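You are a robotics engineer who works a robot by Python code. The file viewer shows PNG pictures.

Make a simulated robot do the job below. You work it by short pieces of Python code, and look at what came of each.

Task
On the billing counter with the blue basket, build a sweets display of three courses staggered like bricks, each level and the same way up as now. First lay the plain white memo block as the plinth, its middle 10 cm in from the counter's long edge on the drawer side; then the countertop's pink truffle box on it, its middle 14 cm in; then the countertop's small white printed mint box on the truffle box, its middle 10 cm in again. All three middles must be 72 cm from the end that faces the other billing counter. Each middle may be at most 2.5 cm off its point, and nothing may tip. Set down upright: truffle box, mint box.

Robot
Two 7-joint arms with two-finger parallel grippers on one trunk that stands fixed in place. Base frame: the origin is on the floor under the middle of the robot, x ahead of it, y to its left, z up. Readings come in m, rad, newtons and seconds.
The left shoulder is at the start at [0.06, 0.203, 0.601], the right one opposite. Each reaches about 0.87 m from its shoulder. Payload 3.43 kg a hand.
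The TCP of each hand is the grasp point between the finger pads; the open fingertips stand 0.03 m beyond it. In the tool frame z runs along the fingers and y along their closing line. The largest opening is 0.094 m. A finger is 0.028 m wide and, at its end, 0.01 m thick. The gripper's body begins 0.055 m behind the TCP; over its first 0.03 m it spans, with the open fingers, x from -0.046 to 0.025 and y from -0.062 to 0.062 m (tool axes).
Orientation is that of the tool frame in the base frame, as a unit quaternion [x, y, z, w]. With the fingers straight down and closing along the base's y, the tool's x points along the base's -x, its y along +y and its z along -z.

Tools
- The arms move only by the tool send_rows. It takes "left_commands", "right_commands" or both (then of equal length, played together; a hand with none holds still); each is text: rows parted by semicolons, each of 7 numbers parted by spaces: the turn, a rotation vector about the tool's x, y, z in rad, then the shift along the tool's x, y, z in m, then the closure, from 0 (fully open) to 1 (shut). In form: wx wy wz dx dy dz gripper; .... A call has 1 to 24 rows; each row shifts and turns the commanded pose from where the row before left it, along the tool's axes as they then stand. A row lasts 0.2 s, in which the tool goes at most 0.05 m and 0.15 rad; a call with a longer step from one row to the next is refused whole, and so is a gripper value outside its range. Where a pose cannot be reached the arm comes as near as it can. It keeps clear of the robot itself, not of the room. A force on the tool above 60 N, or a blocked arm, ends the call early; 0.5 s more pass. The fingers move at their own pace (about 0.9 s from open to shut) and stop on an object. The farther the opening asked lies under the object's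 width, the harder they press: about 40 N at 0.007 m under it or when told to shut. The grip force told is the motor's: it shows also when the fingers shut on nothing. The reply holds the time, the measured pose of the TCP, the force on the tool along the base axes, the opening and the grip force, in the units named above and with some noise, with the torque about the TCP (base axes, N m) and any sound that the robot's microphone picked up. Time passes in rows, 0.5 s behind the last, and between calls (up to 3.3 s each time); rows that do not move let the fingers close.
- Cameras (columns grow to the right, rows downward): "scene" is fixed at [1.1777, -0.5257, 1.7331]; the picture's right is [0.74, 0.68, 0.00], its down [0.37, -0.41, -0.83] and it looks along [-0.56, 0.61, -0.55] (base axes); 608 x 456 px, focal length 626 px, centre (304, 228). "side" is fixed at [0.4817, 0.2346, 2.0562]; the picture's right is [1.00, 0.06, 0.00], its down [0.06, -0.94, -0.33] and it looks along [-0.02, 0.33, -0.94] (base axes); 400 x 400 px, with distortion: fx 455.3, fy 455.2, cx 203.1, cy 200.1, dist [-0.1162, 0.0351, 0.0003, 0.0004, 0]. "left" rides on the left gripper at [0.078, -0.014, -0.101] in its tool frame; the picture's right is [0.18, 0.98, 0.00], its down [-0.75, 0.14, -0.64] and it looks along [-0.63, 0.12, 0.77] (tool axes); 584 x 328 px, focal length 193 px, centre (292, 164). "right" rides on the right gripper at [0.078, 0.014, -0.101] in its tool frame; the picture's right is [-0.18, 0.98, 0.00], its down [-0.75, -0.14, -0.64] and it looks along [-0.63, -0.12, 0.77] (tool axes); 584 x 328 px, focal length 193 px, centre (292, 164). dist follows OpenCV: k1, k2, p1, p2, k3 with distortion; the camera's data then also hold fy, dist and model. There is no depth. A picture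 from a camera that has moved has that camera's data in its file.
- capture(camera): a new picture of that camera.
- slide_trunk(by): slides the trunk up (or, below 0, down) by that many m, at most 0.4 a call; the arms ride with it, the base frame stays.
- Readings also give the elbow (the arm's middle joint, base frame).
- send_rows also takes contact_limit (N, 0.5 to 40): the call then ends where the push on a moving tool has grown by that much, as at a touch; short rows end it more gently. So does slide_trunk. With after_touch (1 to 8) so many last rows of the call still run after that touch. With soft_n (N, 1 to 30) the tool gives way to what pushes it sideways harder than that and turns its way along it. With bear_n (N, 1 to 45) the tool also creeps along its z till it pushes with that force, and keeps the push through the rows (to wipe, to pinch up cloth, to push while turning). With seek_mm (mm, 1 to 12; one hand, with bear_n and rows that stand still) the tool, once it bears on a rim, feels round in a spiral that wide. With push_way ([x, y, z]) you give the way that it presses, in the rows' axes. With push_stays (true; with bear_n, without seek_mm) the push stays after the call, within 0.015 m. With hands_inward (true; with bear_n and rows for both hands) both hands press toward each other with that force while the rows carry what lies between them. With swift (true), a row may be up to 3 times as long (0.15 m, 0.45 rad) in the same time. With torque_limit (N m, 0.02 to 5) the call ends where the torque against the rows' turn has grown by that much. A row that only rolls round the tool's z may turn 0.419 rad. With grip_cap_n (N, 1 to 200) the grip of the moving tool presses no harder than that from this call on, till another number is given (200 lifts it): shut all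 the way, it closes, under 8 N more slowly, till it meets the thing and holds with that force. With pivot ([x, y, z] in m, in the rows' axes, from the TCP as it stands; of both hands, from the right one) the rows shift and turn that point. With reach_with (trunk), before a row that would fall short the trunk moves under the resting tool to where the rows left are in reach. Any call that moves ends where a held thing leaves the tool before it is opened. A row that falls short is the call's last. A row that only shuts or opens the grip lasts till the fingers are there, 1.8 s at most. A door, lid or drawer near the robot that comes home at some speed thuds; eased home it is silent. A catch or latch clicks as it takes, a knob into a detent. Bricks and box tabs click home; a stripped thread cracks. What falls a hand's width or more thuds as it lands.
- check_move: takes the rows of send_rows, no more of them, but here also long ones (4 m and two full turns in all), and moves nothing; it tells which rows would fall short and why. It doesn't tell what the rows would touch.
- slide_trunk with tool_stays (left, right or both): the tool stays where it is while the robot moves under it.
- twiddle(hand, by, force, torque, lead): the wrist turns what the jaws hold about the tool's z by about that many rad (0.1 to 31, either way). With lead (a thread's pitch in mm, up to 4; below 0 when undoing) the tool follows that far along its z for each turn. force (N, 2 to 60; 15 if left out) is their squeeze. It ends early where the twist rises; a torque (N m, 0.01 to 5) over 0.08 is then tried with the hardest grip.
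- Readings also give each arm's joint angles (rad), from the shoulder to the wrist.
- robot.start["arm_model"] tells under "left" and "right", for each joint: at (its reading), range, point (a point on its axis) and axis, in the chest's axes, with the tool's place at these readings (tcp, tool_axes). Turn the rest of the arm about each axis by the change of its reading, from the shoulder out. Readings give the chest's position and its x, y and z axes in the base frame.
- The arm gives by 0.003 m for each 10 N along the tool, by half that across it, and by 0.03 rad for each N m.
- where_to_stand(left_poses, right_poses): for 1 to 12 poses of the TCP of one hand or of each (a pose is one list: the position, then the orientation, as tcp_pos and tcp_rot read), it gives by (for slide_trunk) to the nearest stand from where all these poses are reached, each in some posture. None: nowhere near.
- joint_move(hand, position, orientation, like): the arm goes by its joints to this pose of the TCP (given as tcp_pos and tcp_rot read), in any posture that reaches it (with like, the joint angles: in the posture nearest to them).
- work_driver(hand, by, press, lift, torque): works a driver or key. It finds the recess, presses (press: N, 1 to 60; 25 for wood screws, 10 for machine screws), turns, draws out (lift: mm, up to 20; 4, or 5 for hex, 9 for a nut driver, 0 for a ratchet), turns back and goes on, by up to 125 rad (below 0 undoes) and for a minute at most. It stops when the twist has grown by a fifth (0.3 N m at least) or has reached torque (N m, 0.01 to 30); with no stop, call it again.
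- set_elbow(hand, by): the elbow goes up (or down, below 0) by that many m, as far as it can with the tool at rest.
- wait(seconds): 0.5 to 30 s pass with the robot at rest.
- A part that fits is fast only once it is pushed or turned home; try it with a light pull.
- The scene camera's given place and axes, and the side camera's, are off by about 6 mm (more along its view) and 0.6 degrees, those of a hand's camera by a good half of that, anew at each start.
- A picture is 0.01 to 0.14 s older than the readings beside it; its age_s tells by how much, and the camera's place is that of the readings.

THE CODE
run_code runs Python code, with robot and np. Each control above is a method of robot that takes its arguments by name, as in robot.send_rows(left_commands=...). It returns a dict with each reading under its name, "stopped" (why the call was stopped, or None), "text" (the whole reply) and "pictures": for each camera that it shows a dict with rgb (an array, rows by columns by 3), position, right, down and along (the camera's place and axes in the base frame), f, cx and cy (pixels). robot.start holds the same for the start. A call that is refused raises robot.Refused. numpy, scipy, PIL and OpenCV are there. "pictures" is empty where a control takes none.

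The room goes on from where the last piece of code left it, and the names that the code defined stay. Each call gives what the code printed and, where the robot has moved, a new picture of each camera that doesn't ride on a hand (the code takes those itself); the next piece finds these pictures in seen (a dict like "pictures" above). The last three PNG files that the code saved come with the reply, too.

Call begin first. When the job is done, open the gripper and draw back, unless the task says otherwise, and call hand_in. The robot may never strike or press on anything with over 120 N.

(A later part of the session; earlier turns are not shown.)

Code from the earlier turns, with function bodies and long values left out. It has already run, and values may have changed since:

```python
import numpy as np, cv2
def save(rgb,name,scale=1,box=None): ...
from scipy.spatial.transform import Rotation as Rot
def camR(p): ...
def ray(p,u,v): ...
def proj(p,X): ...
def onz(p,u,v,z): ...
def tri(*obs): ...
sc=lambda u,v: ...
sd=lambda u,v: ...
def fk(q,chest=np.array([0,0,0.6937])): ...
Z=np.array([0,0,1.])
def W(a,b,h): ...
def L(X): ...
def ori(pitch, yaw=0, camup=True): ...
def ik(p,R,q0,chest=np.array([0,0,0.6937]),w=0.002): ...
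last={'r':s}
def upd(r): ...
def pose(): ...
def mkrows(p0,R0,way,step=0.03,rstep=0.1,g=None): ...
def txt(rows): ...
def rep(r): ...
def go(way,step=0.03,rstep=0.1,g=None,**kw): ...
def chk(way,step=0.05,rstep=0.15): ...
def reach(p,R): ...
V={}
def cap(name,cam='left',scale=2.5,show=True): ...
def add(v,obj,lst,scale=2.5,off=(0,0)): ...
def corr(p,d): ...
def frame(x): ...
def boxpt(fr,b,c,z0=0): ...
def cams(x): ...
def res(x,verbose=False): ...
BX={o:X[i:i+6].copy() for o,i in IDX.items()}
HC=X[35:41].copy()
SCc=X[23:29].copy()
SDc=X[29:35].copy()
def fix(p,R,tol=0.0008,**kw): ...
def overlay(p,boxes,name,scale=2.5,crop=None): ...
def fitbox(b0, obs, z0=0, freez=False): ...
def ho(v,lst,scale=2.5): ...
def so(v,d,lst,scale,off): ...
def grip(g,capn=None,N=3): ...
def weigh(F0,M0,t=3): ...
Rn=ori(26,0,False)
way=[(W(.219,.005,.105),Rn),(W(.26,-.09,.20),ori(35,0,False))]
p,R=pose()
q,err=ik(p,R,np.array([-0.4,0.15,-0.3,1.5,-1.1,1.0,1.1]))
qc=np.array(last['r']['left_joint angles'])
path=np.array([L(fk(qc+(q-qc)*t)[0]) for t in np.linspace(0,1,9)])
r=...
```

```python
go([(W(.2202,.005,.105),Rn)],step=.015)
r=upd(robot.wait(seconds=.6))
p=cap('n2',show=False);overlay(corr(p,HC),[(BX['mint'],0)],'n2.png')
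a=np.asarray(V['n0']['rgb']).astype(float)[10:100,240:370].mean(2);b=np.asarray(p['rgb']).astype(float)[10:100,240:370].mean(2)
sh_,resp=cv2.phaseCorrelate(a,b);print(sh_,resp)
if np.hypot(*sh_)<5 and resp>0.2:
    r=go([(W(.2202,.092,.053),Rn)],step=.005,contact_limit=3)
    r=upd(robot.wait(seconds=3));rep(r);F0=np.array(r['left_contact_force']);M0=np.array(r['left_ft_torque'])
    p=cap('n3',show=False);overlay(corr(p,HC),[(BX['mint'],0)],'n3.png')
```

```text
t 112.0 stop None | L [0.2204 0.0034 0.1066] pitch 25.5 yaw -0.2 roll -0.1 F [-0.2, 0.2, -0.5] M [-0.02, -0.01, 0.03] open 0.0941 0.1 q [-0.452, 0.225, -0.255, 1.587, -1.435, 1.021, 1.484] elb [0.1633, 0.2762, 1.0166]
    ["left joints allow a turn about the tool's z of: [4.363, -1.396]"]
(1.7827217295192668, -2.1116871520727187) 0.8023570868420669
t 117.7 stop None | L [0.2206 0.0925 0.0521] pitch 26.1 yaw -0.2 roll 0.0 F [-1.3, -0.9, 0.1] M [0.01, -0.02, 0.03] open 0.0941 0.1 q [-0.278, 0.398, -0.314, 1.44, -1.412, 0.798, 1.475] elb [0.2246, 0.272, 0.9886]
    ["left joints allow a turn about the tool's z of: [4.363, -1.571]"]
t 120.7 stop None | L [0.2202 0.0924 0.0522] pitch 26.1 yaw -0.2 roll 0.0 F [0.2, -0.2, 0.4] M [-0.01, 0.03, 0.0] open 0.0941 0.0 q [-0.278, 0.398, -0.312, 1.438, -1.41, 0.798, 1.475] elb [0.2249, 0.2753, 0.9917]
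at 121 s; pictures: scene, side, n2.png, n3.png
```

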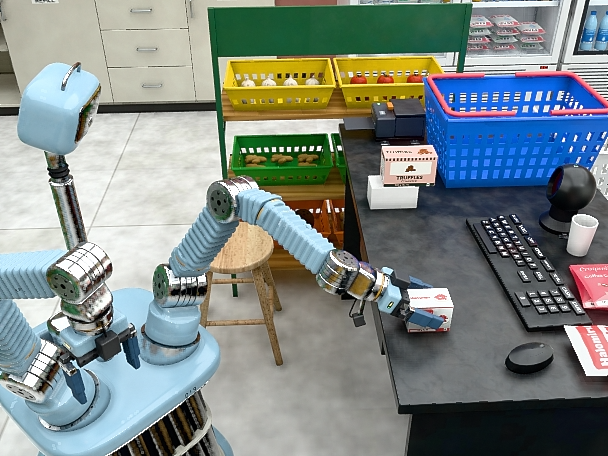

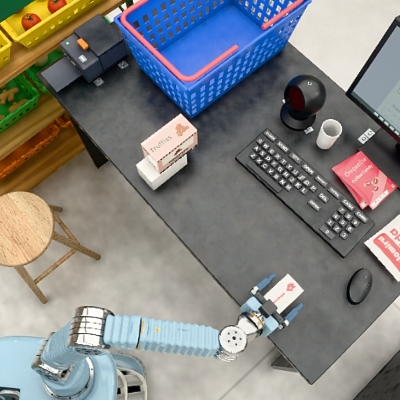

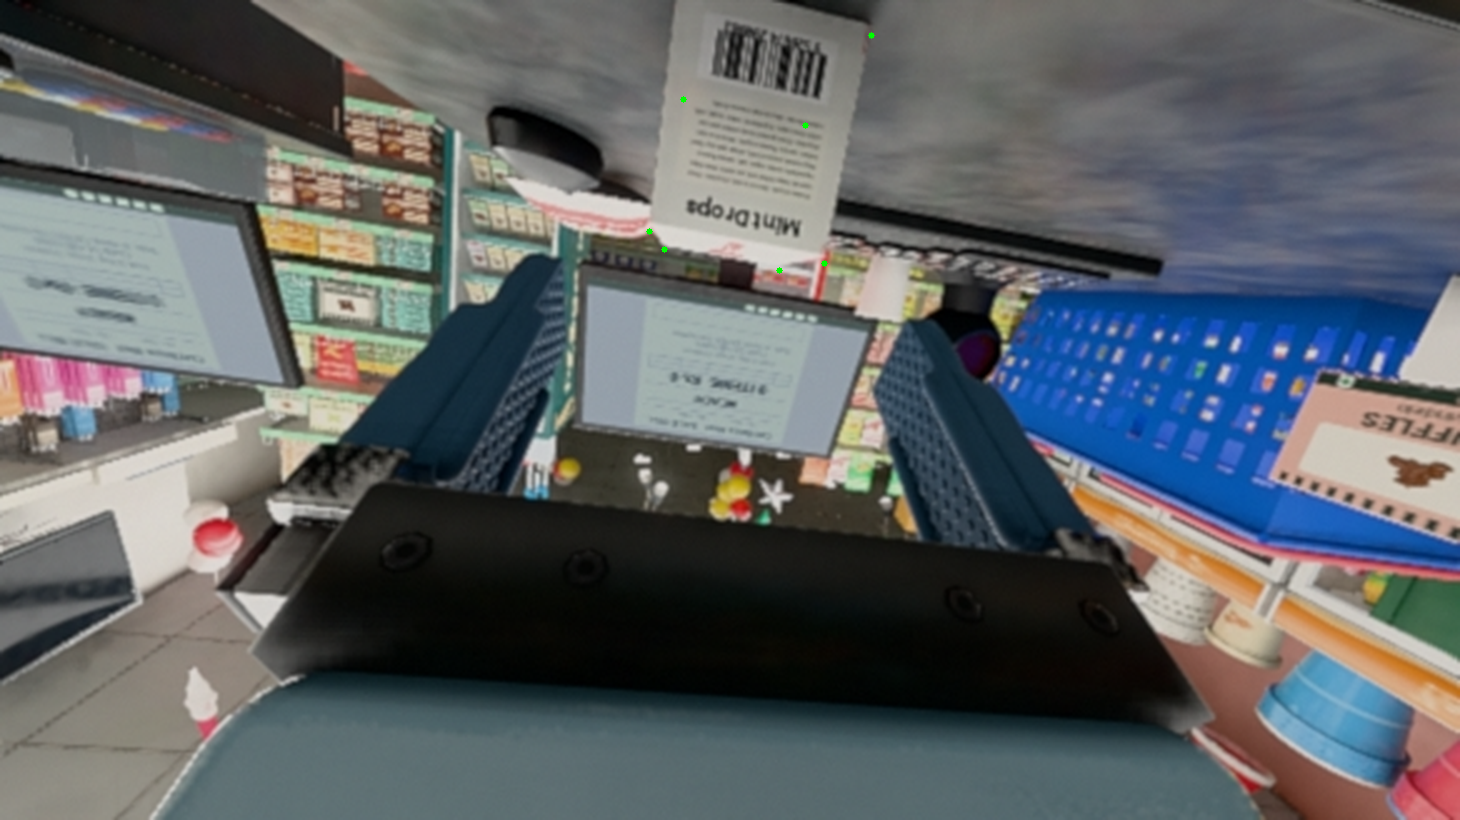

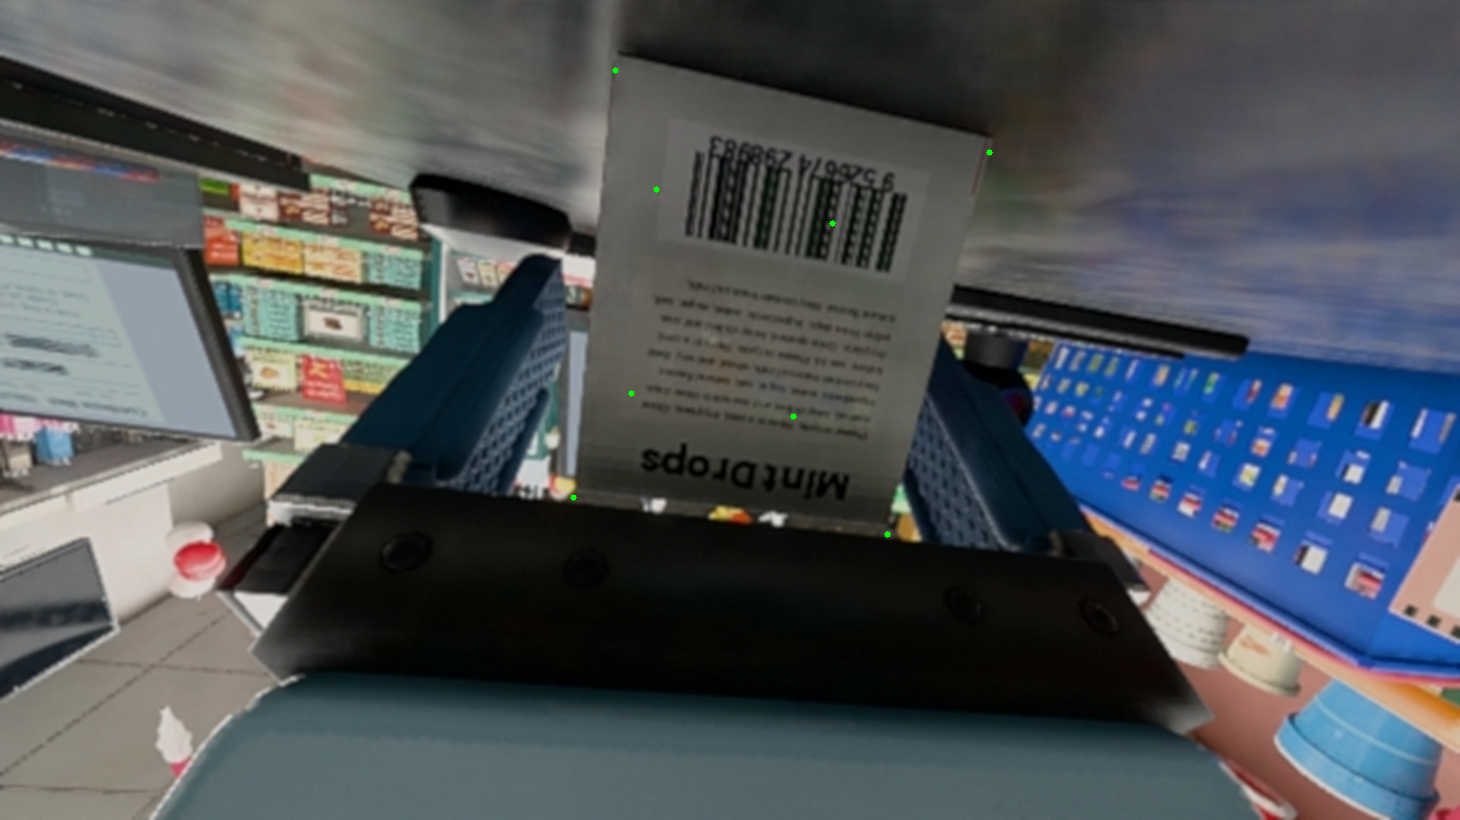

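```python
grip(1.0,15,5)
pg,Rg=pose();lg=L(pg);print(lg);cap('n4',show=False)
go([(pg+Z*.025,Rg)],step=.005)
weigh(F0,M0,2)
cap('n5')
chk([(W(.24,.07,.13),Rn),(W(.45,.07,.225),Rn),(W(.60,.085,.235),Rn),(W(.72,.096,.232),Rn),(W(.72,.096,.205),Rn)])
```

```text
t 124.3 stop None | L [0.2191 0.0921 0.0519] pitch 26.5 yaw -0.1 roll 0.1 F [0.3, -0.1, 0.9] M [-0.02, -0.05, -0.04] open 0.0636 12.2 q [-0.276, 0.401, -0.311, 1.429, -1.398, 0.805, 1.461] elb [0.2224, 0.2729, 0.9931]
    ["left joints allow a turn about the tool's z of: [4.363, -1.571]"]
[0.2191 0.0921 0.0519]
t 126.0 stop None | L [0.2187 0.093  0.0762] pitch 26.5 yaw -0.0 roll -0.2 F [-0.3, -0.4, -1.3] M [-0.02, -0.02, 0.0] open 0.0636 11.6 q [-0.276, 0.394, -0.291, 1.365, -1.339, 0.833, 1.372] elb [0.218, 0.2747, 0.9922]
    ["left joints allow a turn about the tool's z of: [4.363, -1.571]"]
t 128.0 stop None | L [0.2186 0.0935 0.076 ] pitch 26.5 yaw -0.0 roll -0.2 F [0.2, 0.6, -0.7] M [-0.01, 0.0, 0.02] open 0.0636 11.5 q [-0.274, 0.396, -0.291, 1.363, -1.339, 0.833, 1.372] elb [0.218, 0.2747, 0.9922]
dF [ 0.   0.8 -1.1] dM [ 0.   -0.03  0.02] com off a,b 0.0064802706644882255 -0.006515158483850164
every row is in reach
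at 128 s; pictures: scene, side, n5.png
```

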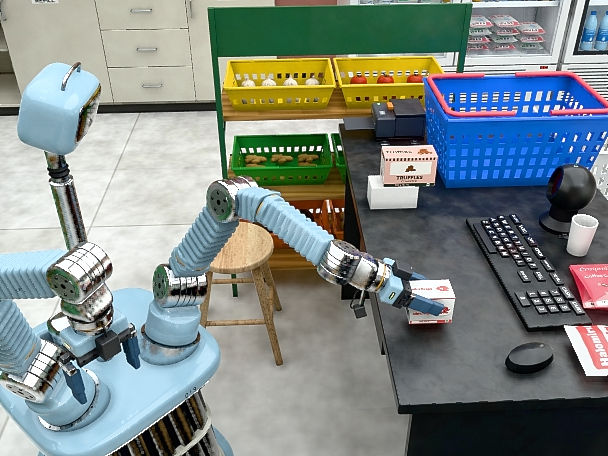

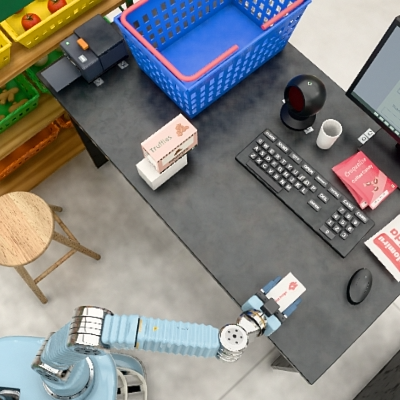

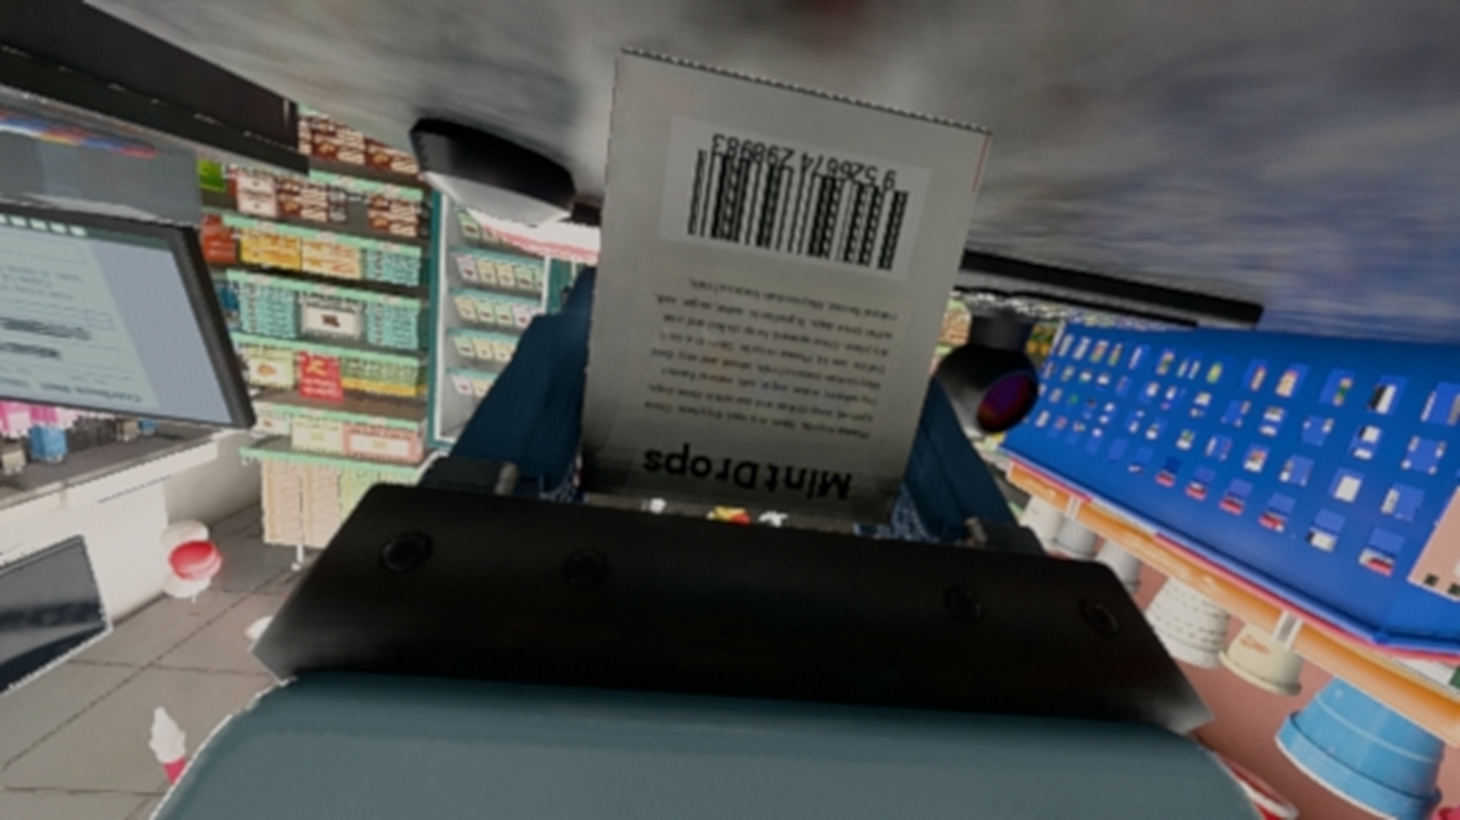

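```python
Rn2=ori(26.3,0,False)
go([(W(.24,.07,.13),Rn2),(W(.45,.07,.225),Rn2),(W(.60,.085,.235),Rn2)],step=.015)
r=upd(robot.wait(seconds=.6))
chk([(W(.72,.096,.232),Rn2),(W(.72,.096,.205),Rn2)])
p=cap('n6',show=False);overlay(corr(p,HC),[(BX['memo'],0),(BX['truf'],.0685)],'n6.png')
q=cap('sc7','scene',show=False);overlay(corr(q,SCc),[(BX['memo'],0),(BX['truf'],.0685)],'sc7.png',7,(335,95,475,225))
```

```text
t 135.2 stop None | L [0.5986 0.0846 0.235 ] pitch 25.9 yaw 0.3 roll 0.2 F [0.3, 0.9, -1.3] M [-0.04, -0.01, 0.01] open 0.0636 11.7 q [-0.159, -0.166, -0.621, 1.222, -0.639, 0.759, 0.223] elb [0.0366, 0.3453, 1.0066]
    ["left joints allow a turn about the tool's z of: [3.491, -2.793]"]
every row is in reach
at 136 s; pictures: scene, side, n6.png, sc7.png
```

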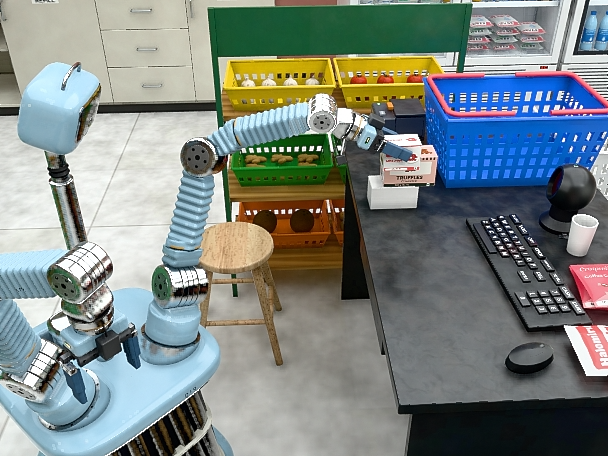

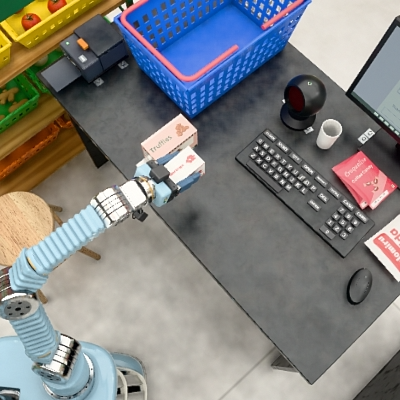

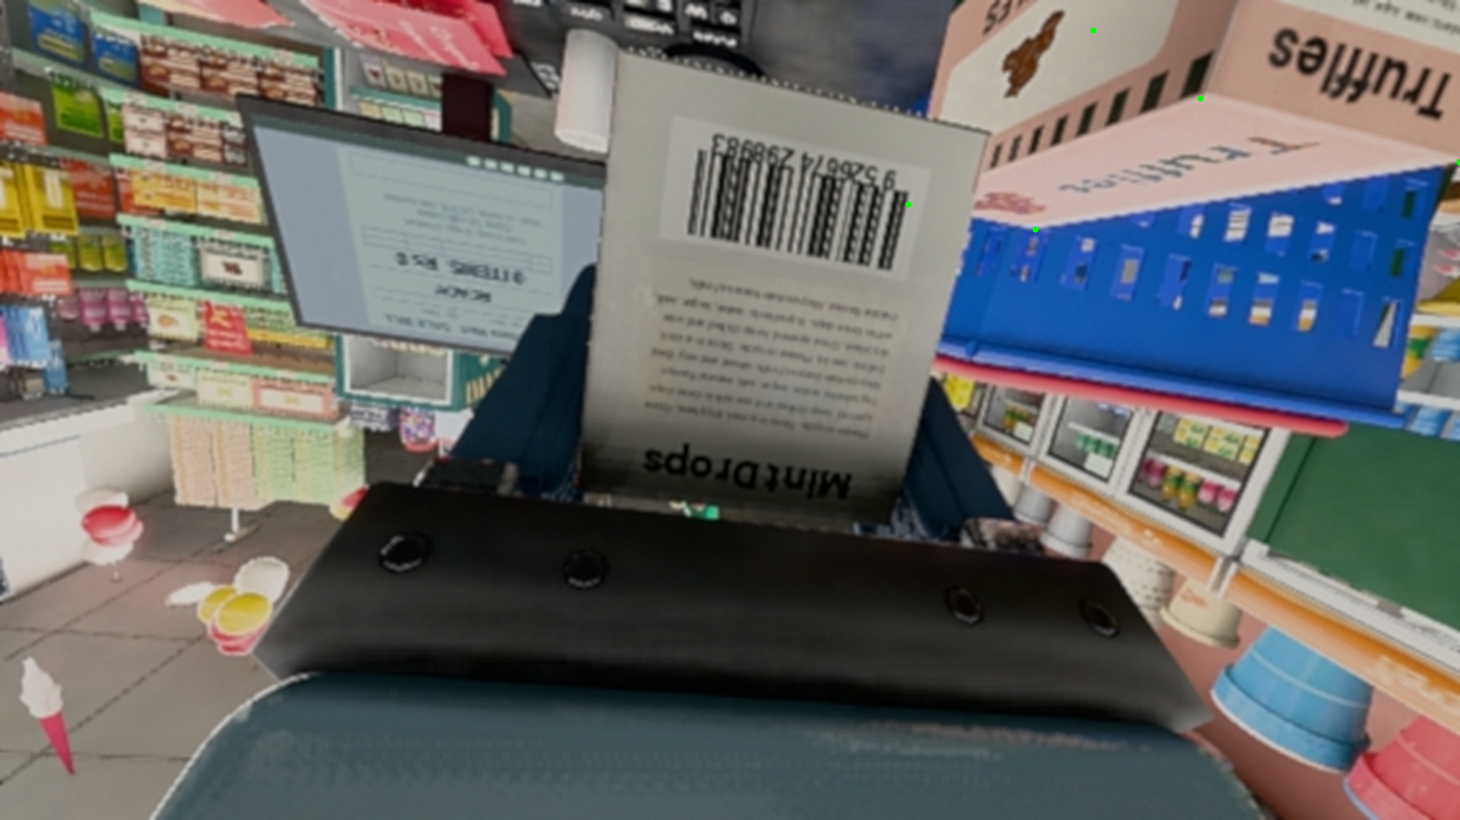

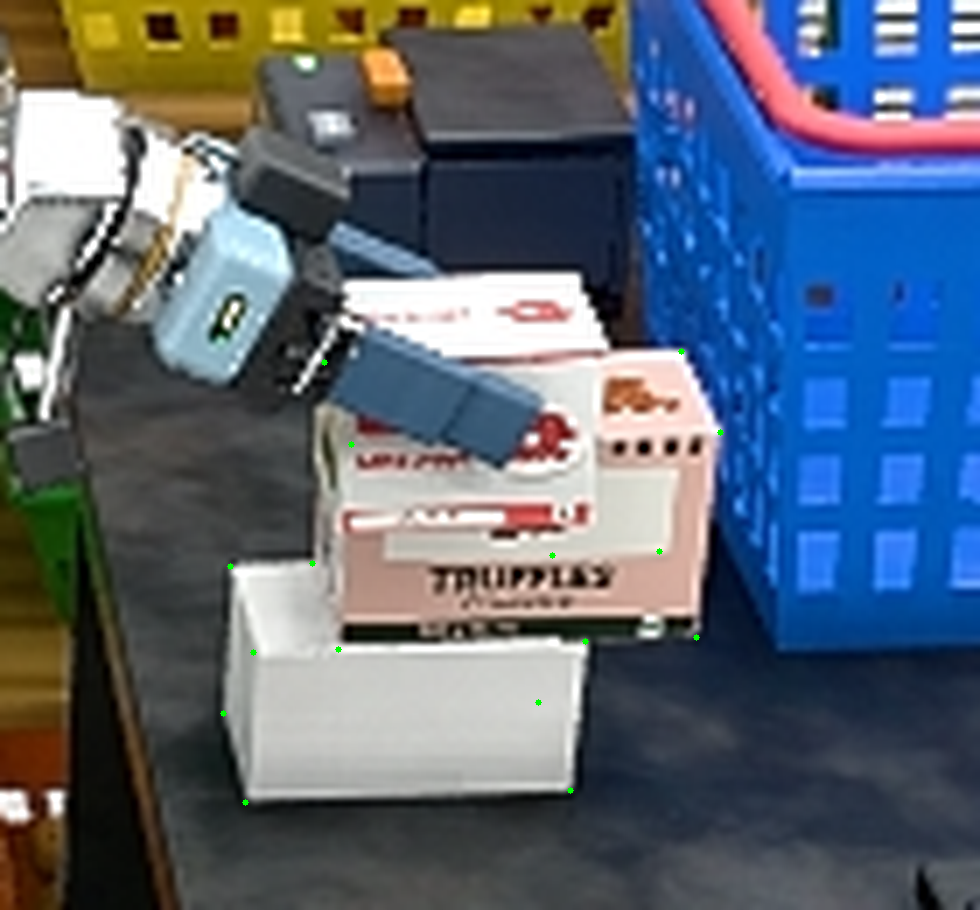

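```python
go([(W(.72,.096,.233),Rn2)],step=.01)
go([(W(.72,.096,.220),Rn2)],step=.003)
r=upd(robot.wait(seconds=1));rep(r)
mb=BX['mint'].copy();lp=L(pose()[0]);mb[:3]=[lp[0],lp[1]+.0052,0];zb=lp[2]-.0519
bs=[(BX['memo'],0),(BX['truf'],.0685),(mb,zb)]
q=cap('sc8','scene',show=False);overlay(corr(q,SCc),bs,'sc8.png',7,(335,95,475,225))
q=cap('sd8','side',show=False);overlay(corr(q,SDc),bs,'sd8.png',8,(110,90,220,200))
p=cap('n7',show=False);overlay(corr(p,HC),bs,'n7.png')
```

```text
t 138.9 stop None | L [0.7216 0.0968 0.2339] pitch 26.4 yaw -0.3 roll -0.2 F [0.7, -0.2, -0.5] M [-0.02, 0.05, -0.01] open 0.0636 12.0 q [-0.696, -0.093, -1.606, 0.944, 0.044, 0.829, -0.379] elb [0.0579, 0.3674, 0.9995]
    ["left joints allow a turn about the tool's z of: [2.967, -3.491]"]
t 140.5 stop None | L [0.7205 0.0939 0.2193] pitch 26.0 yaw 0.2 roll 0.2 F [-1.1, 0.2, -1.7] M [0.0, 0.01, 0.04] open 0.0636 12.2 q [-0.36, -0.113, -1.25, 1.051, -0.005, 0.75, -0.358] elb [0.0463, 0.3623, 0.9987]
    ["left joints allow a turn about the tool's z of: [3.142, -3.491]"]
t 141.5 stop None | L [0.7195 0.0947 0.2206] pitch 26.0 yaw 0.2 roll 0.2 F [-0.5, 0.3, -0.5] M [-0.04, 0.04, -0.01] open 0.0636 12.0 q [-0.375, -0.106, -1.272, 1.044, 0.009, 0.754, -0.365] elb [0.0503, 0.361, 1.0]
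at 142 s; pictures: scene, side, sc8.png, sd8.png, n7.png
```

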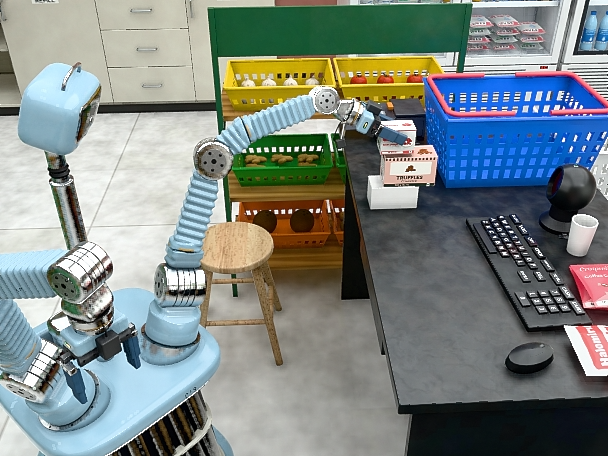

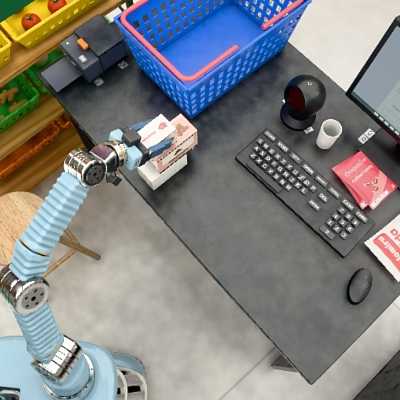

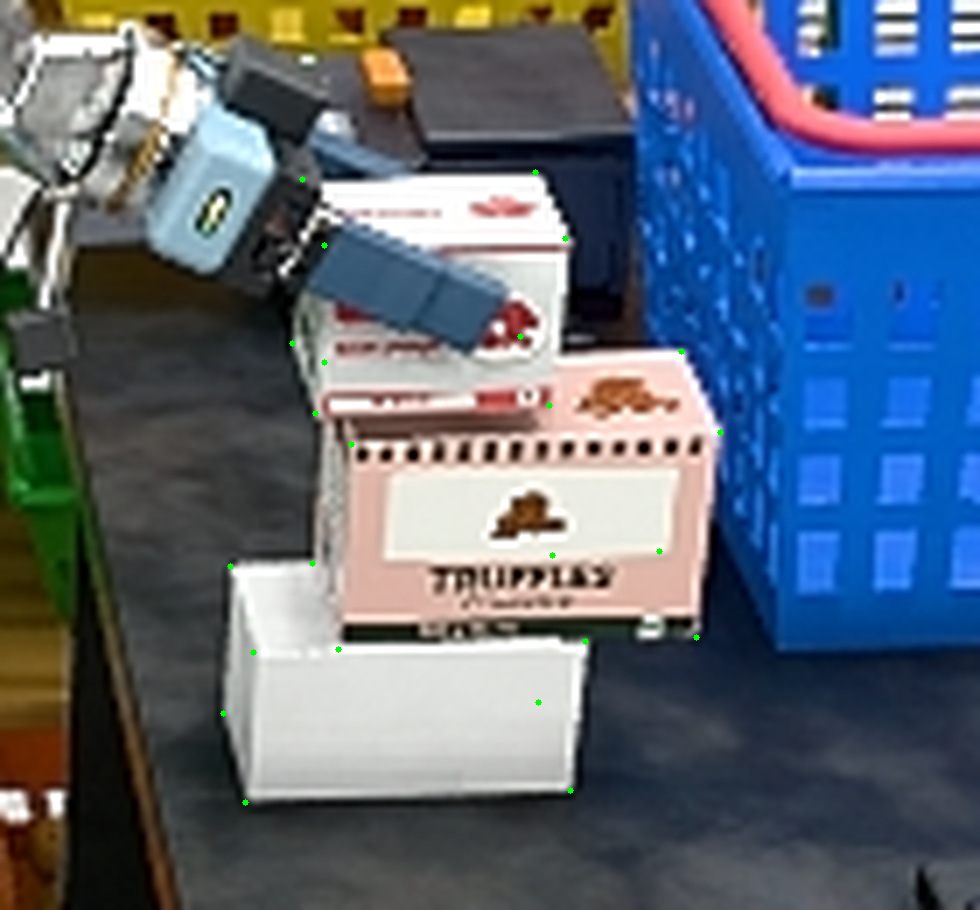

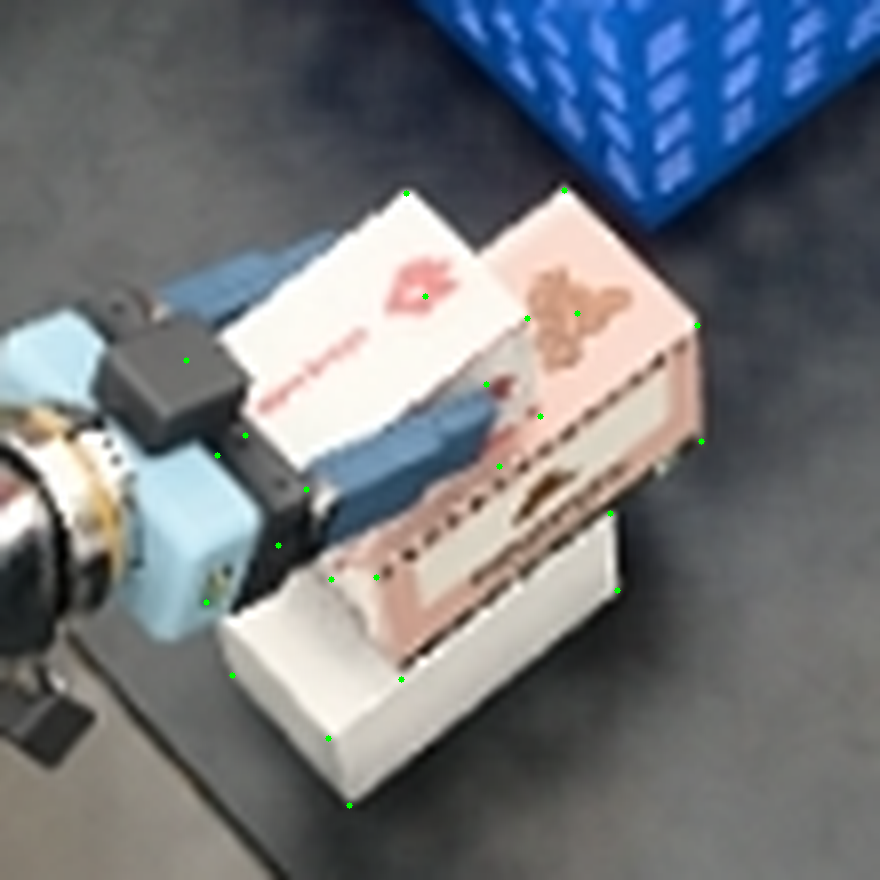

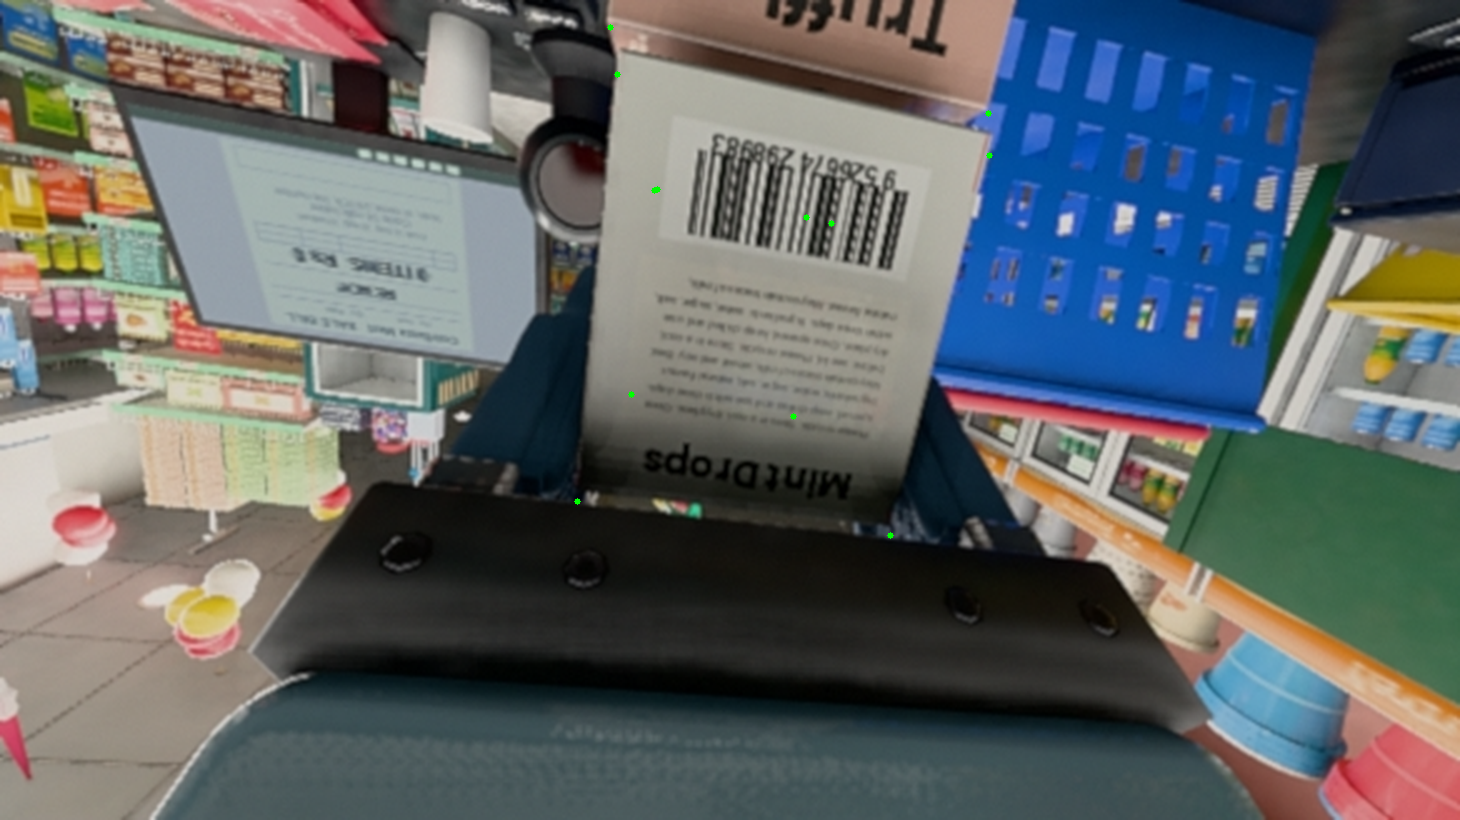

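```python
r=go([(W(.72,.0955,.205),Rn2)],step=.0015,contact_limit=2.5)
r=upd(robot.wait(seconds=1.5));rep(r)
q=cap('sc9','scene',show=False);save(q['rgb'],'sc9.png',7,(335,95,475,225))
cap('n8');
```

```text
t 143.6 stop stopped in row 8 (left hand): the force on the tool changed by as much as was asked; the commanded pose now lies on the row's line, as far along as the tool got | L [0.7198 0.0954 0.2105] pitch 26.2 yaw 0.1 roll 0.1 F [1.5, 0.3, 0.4] M [-0.01, -0.01, 0.03] open 0.0636 11.7 q [-0.349, -0.122, -1.232, 1.079, -0.016, 0.73, -0.356] elb [0.0439, 0.3599, 1.0003]
    ["left joints allow a turn about the tool's z of: [3.142, -3.491]", "stopped in row 8 (left hand): the force on the tool changed by as much as was asked; the commanded pose now lies on the row's line, as far along as the tool got"]
t 145.1 stop None | L [0.7198 0.0952 0.2105] pitch 26.1 yaw 0.3 roll 0.2 F [1.3, 0.3, 0.2] M [-0.07, 0.0, 0.03] open 0.0636 11.6 q [-0.349, -0.122, -1.232, 1.077, -0.016, 0.731, -0.356] elb [0.0439, 0.3599, 1.0003]
at 145 s; pictures: scene, side, sc9.png, n8.png
```

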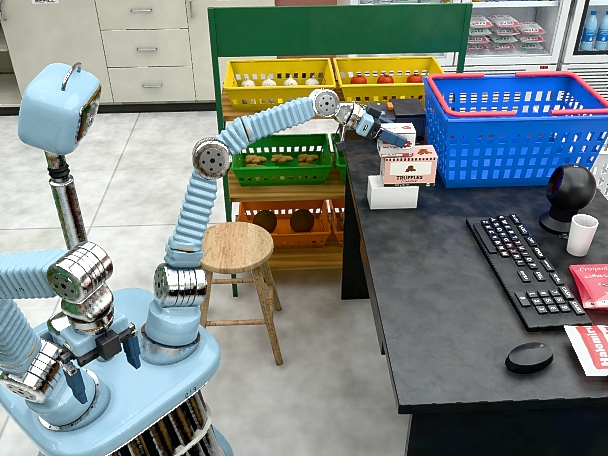

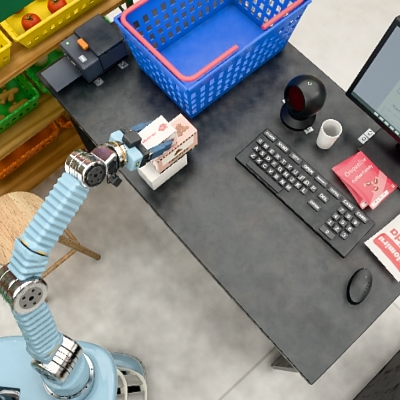

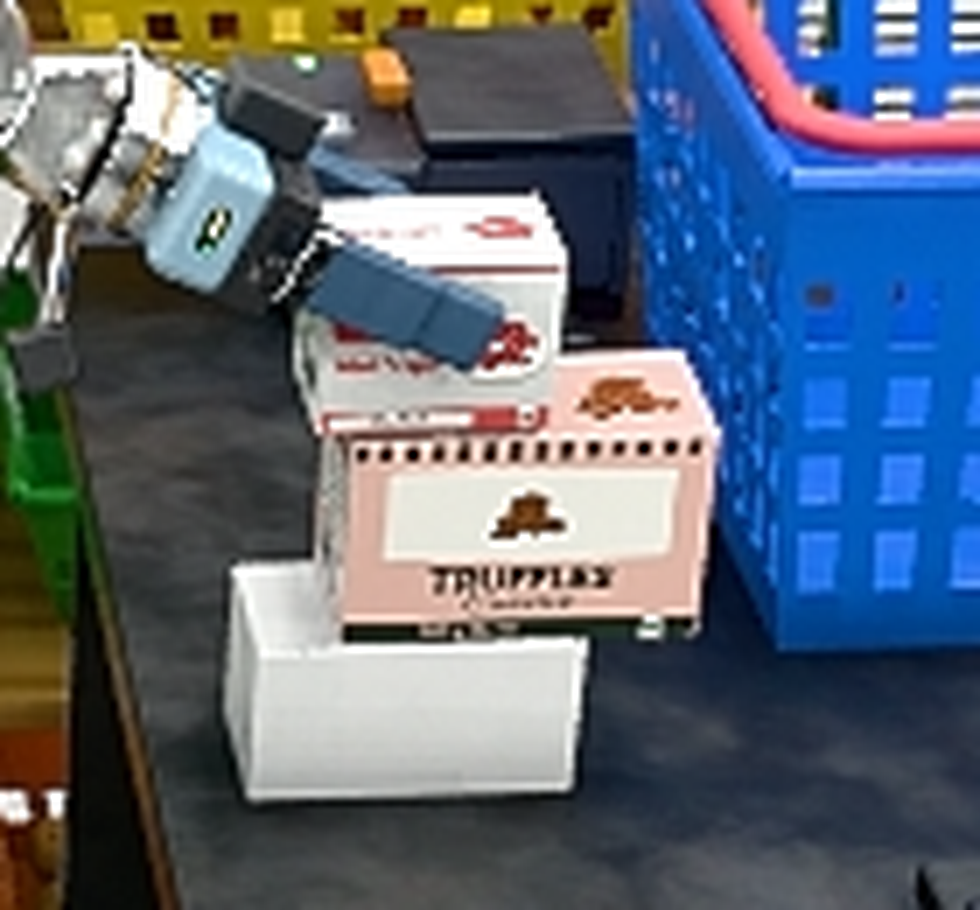

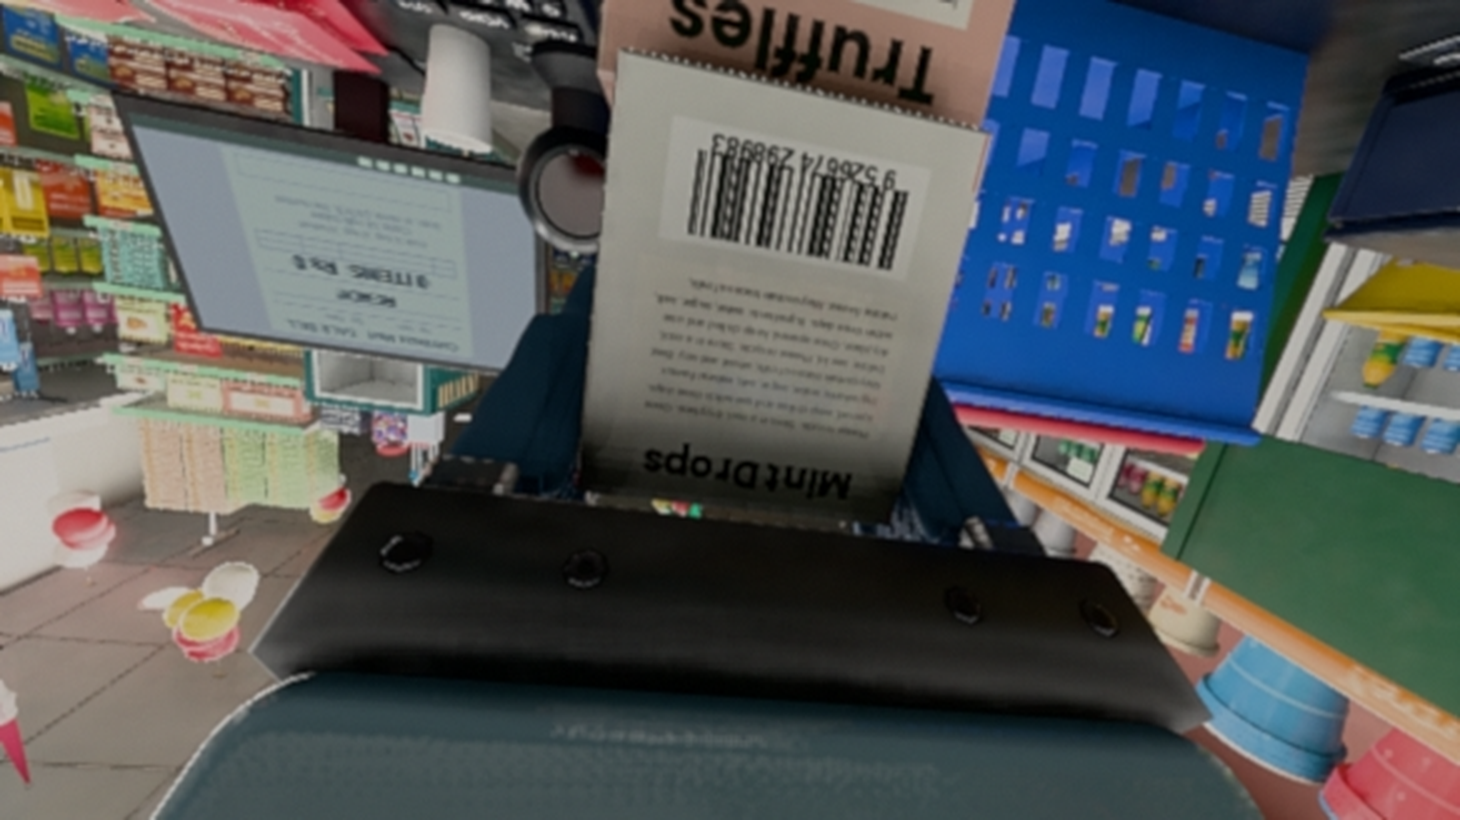

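```python
grip(0.24,None,4)
r=upd(robot.wait(seconds=1))
grip(0.0,None,3)
r=upd(robot.wait(seconds=1))
cap('n9')
q=cap('sc10','scene',show=False);save(q['rgb'],'sc10.png',7,(335,95,475,225))
chk([(W(.72,-.02,.235),Rn2),(W(.72,-.10,.22),Rn2)])
```

```text
t 146.0 stop None | L [0.7199 0.0957 0.2105] pitch 26.3 yaw 0.2 roll 0.1 F [-0.3, -0.4, 0.1] M [0.01, -0.03, 0.01] open 0.0718 0.1 q [-0.358, -0.119, -1.248, 1.073, -0.005, 0.733, -0.361] elb [0.0423, 0.3616, 0.998]
    ["left joints allow a turn about the tool's z of: [3.142, -3.491]"]
t 148.0 stop None | L [0.7201 0.0952 0.2104] pitch 26.4 yaw 0.2 roll 0.0 F [-0.3, 1.1, 0.7] M [-0.01, 0.04, 0.02] open 0.0939 0.1 q [-0.354, -0.119, -1.243, 1.073, -0.009, 0.735, -0.36] elb [0.0423, 0.3616, 0.998]
    ["left joints allow a turn about the tool's z of: [3.142, -3.491]"]
every row is in reach
at 149 s; pictures: scene, side, n9.png, sc10.png
```

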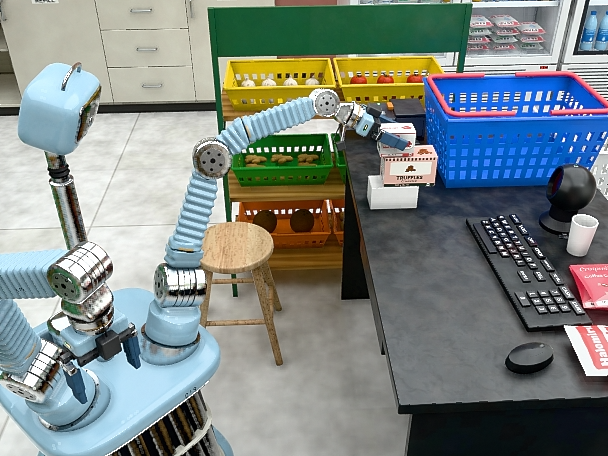

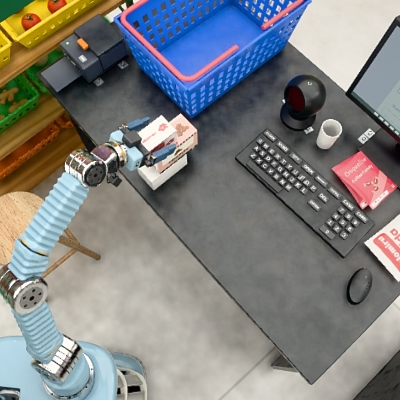

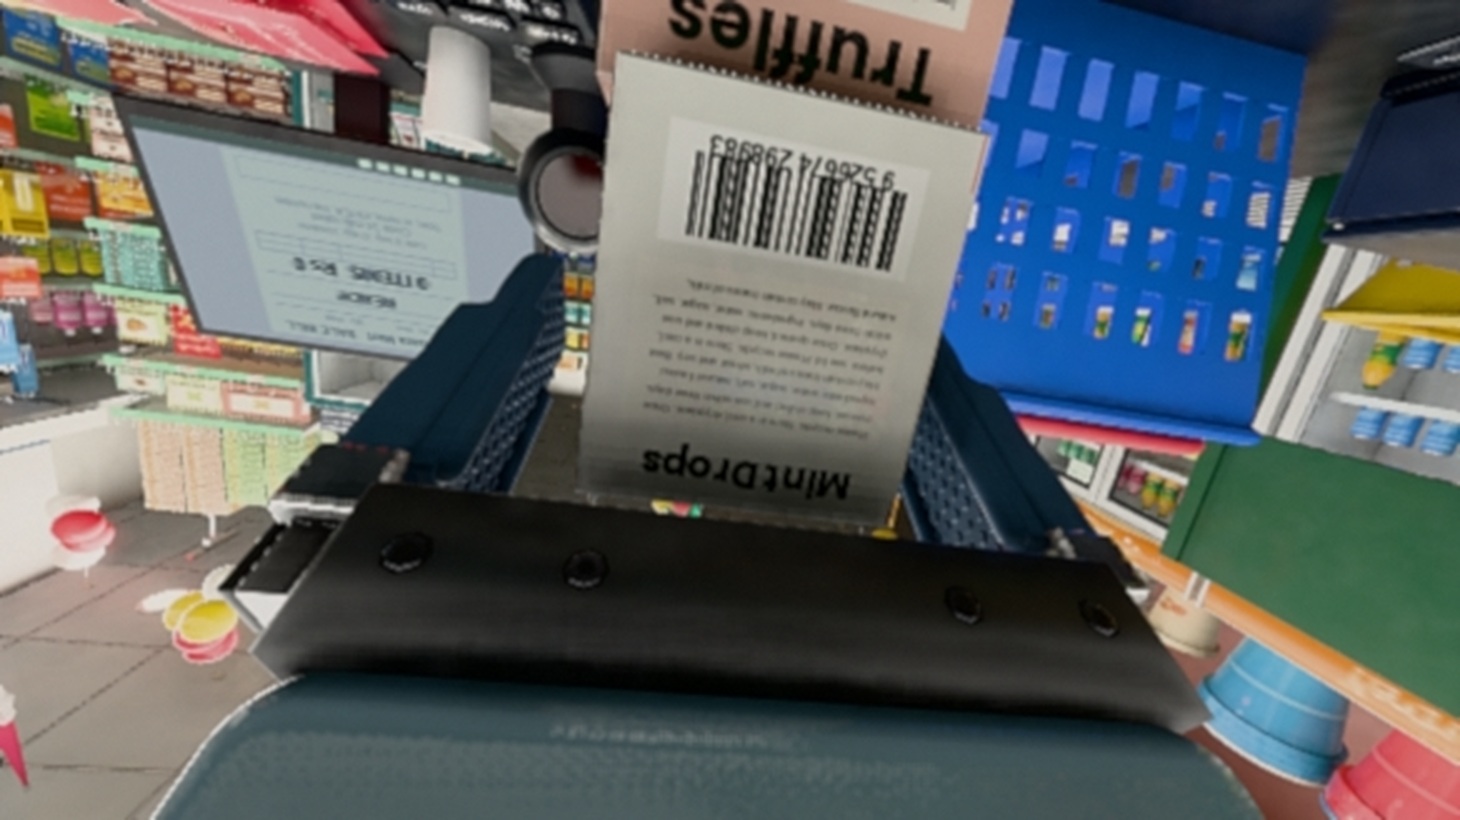

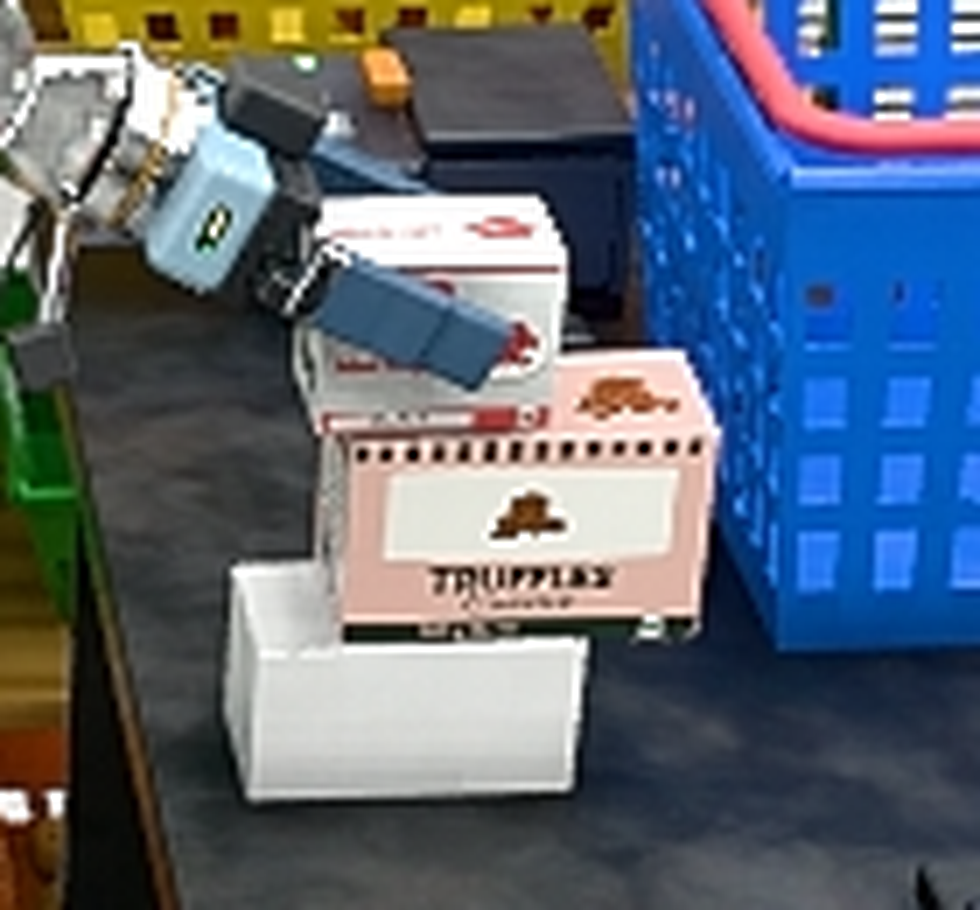

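```python
go([(W(.72,-.02,.235),Rn2)],step=.008)
way=[(W(.66,-.09,.20),ori(35,0,False)),(W(.48,-.12,.17),ori(45,15,False))]
chk(way);go(way,step=.02)
r=upd(robot.wait(seconds=5));rep(r)
BX['mint'][:3]=[.72,.1005,0]
bs=[(BX['memo'],0),(BX['truf'],.069),(BX['mint'],.158)]
p=cap('f0',show=False);save(p['rgb'],'f0.png',2.5)
q=cap('fsc','scene',show=False);save(q['rgb'],'fsc.png',7,(335,95,475,225))
q=cap('fsd','side',show=False);save(q['rgb'],'fsd.png',8,(110,90,220,200))
```

```text
t 152.4 stop None | L [ 0.7195 -0.0191  0.2365] pitch 26.3 yaw -0.1 roll -0.3 F [0.5, 0.3, 0.3] M [0.01, 0.0, -0.02] open 0.0939 0.0 q [0.12, -0.464, -0.499, 1.367, -0.445, 0.813, -0.094] elb [-0.0656, 0.3155, 0.9956]
    ["left joints allow a turn about the tool's z of: [3.316, -3.665]"]
every row is in reach
t 155.7 stop None | L [ 0.4808 -0.1225  0.1729] pitch 45.0 yaw 15.0 roll 0.2 F [0.7, 0.2, 0.0] M [0.01, -0.01, 0.02] open 0.0939 0.0 q [0.735, -0.496, 0.506, 1.726, -0.656, 1.189, 0.808] elb [-0.0286, 0.2133, 1.025]
    ["left joints allow a turn about the tool's z of: [4.014, -3.491]"]
t 160.7 stop None | L [ 0.481  -0.1224  0.173 ] pitch 45.0 yaw 14.9 roll 0.0 F [-0.5, 0.8, -0.3] M [-0.02, -0.05, -0.03] open 0.0939 0.0 q [0.731, -0.496, 0.503, 1.724, -0.654, 1.187, 0.805] elb [-0.0288, 0.2154, 1.026]
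at 161 s; pictures: scene, side, f0.png, fsc.png, fsd.png
```

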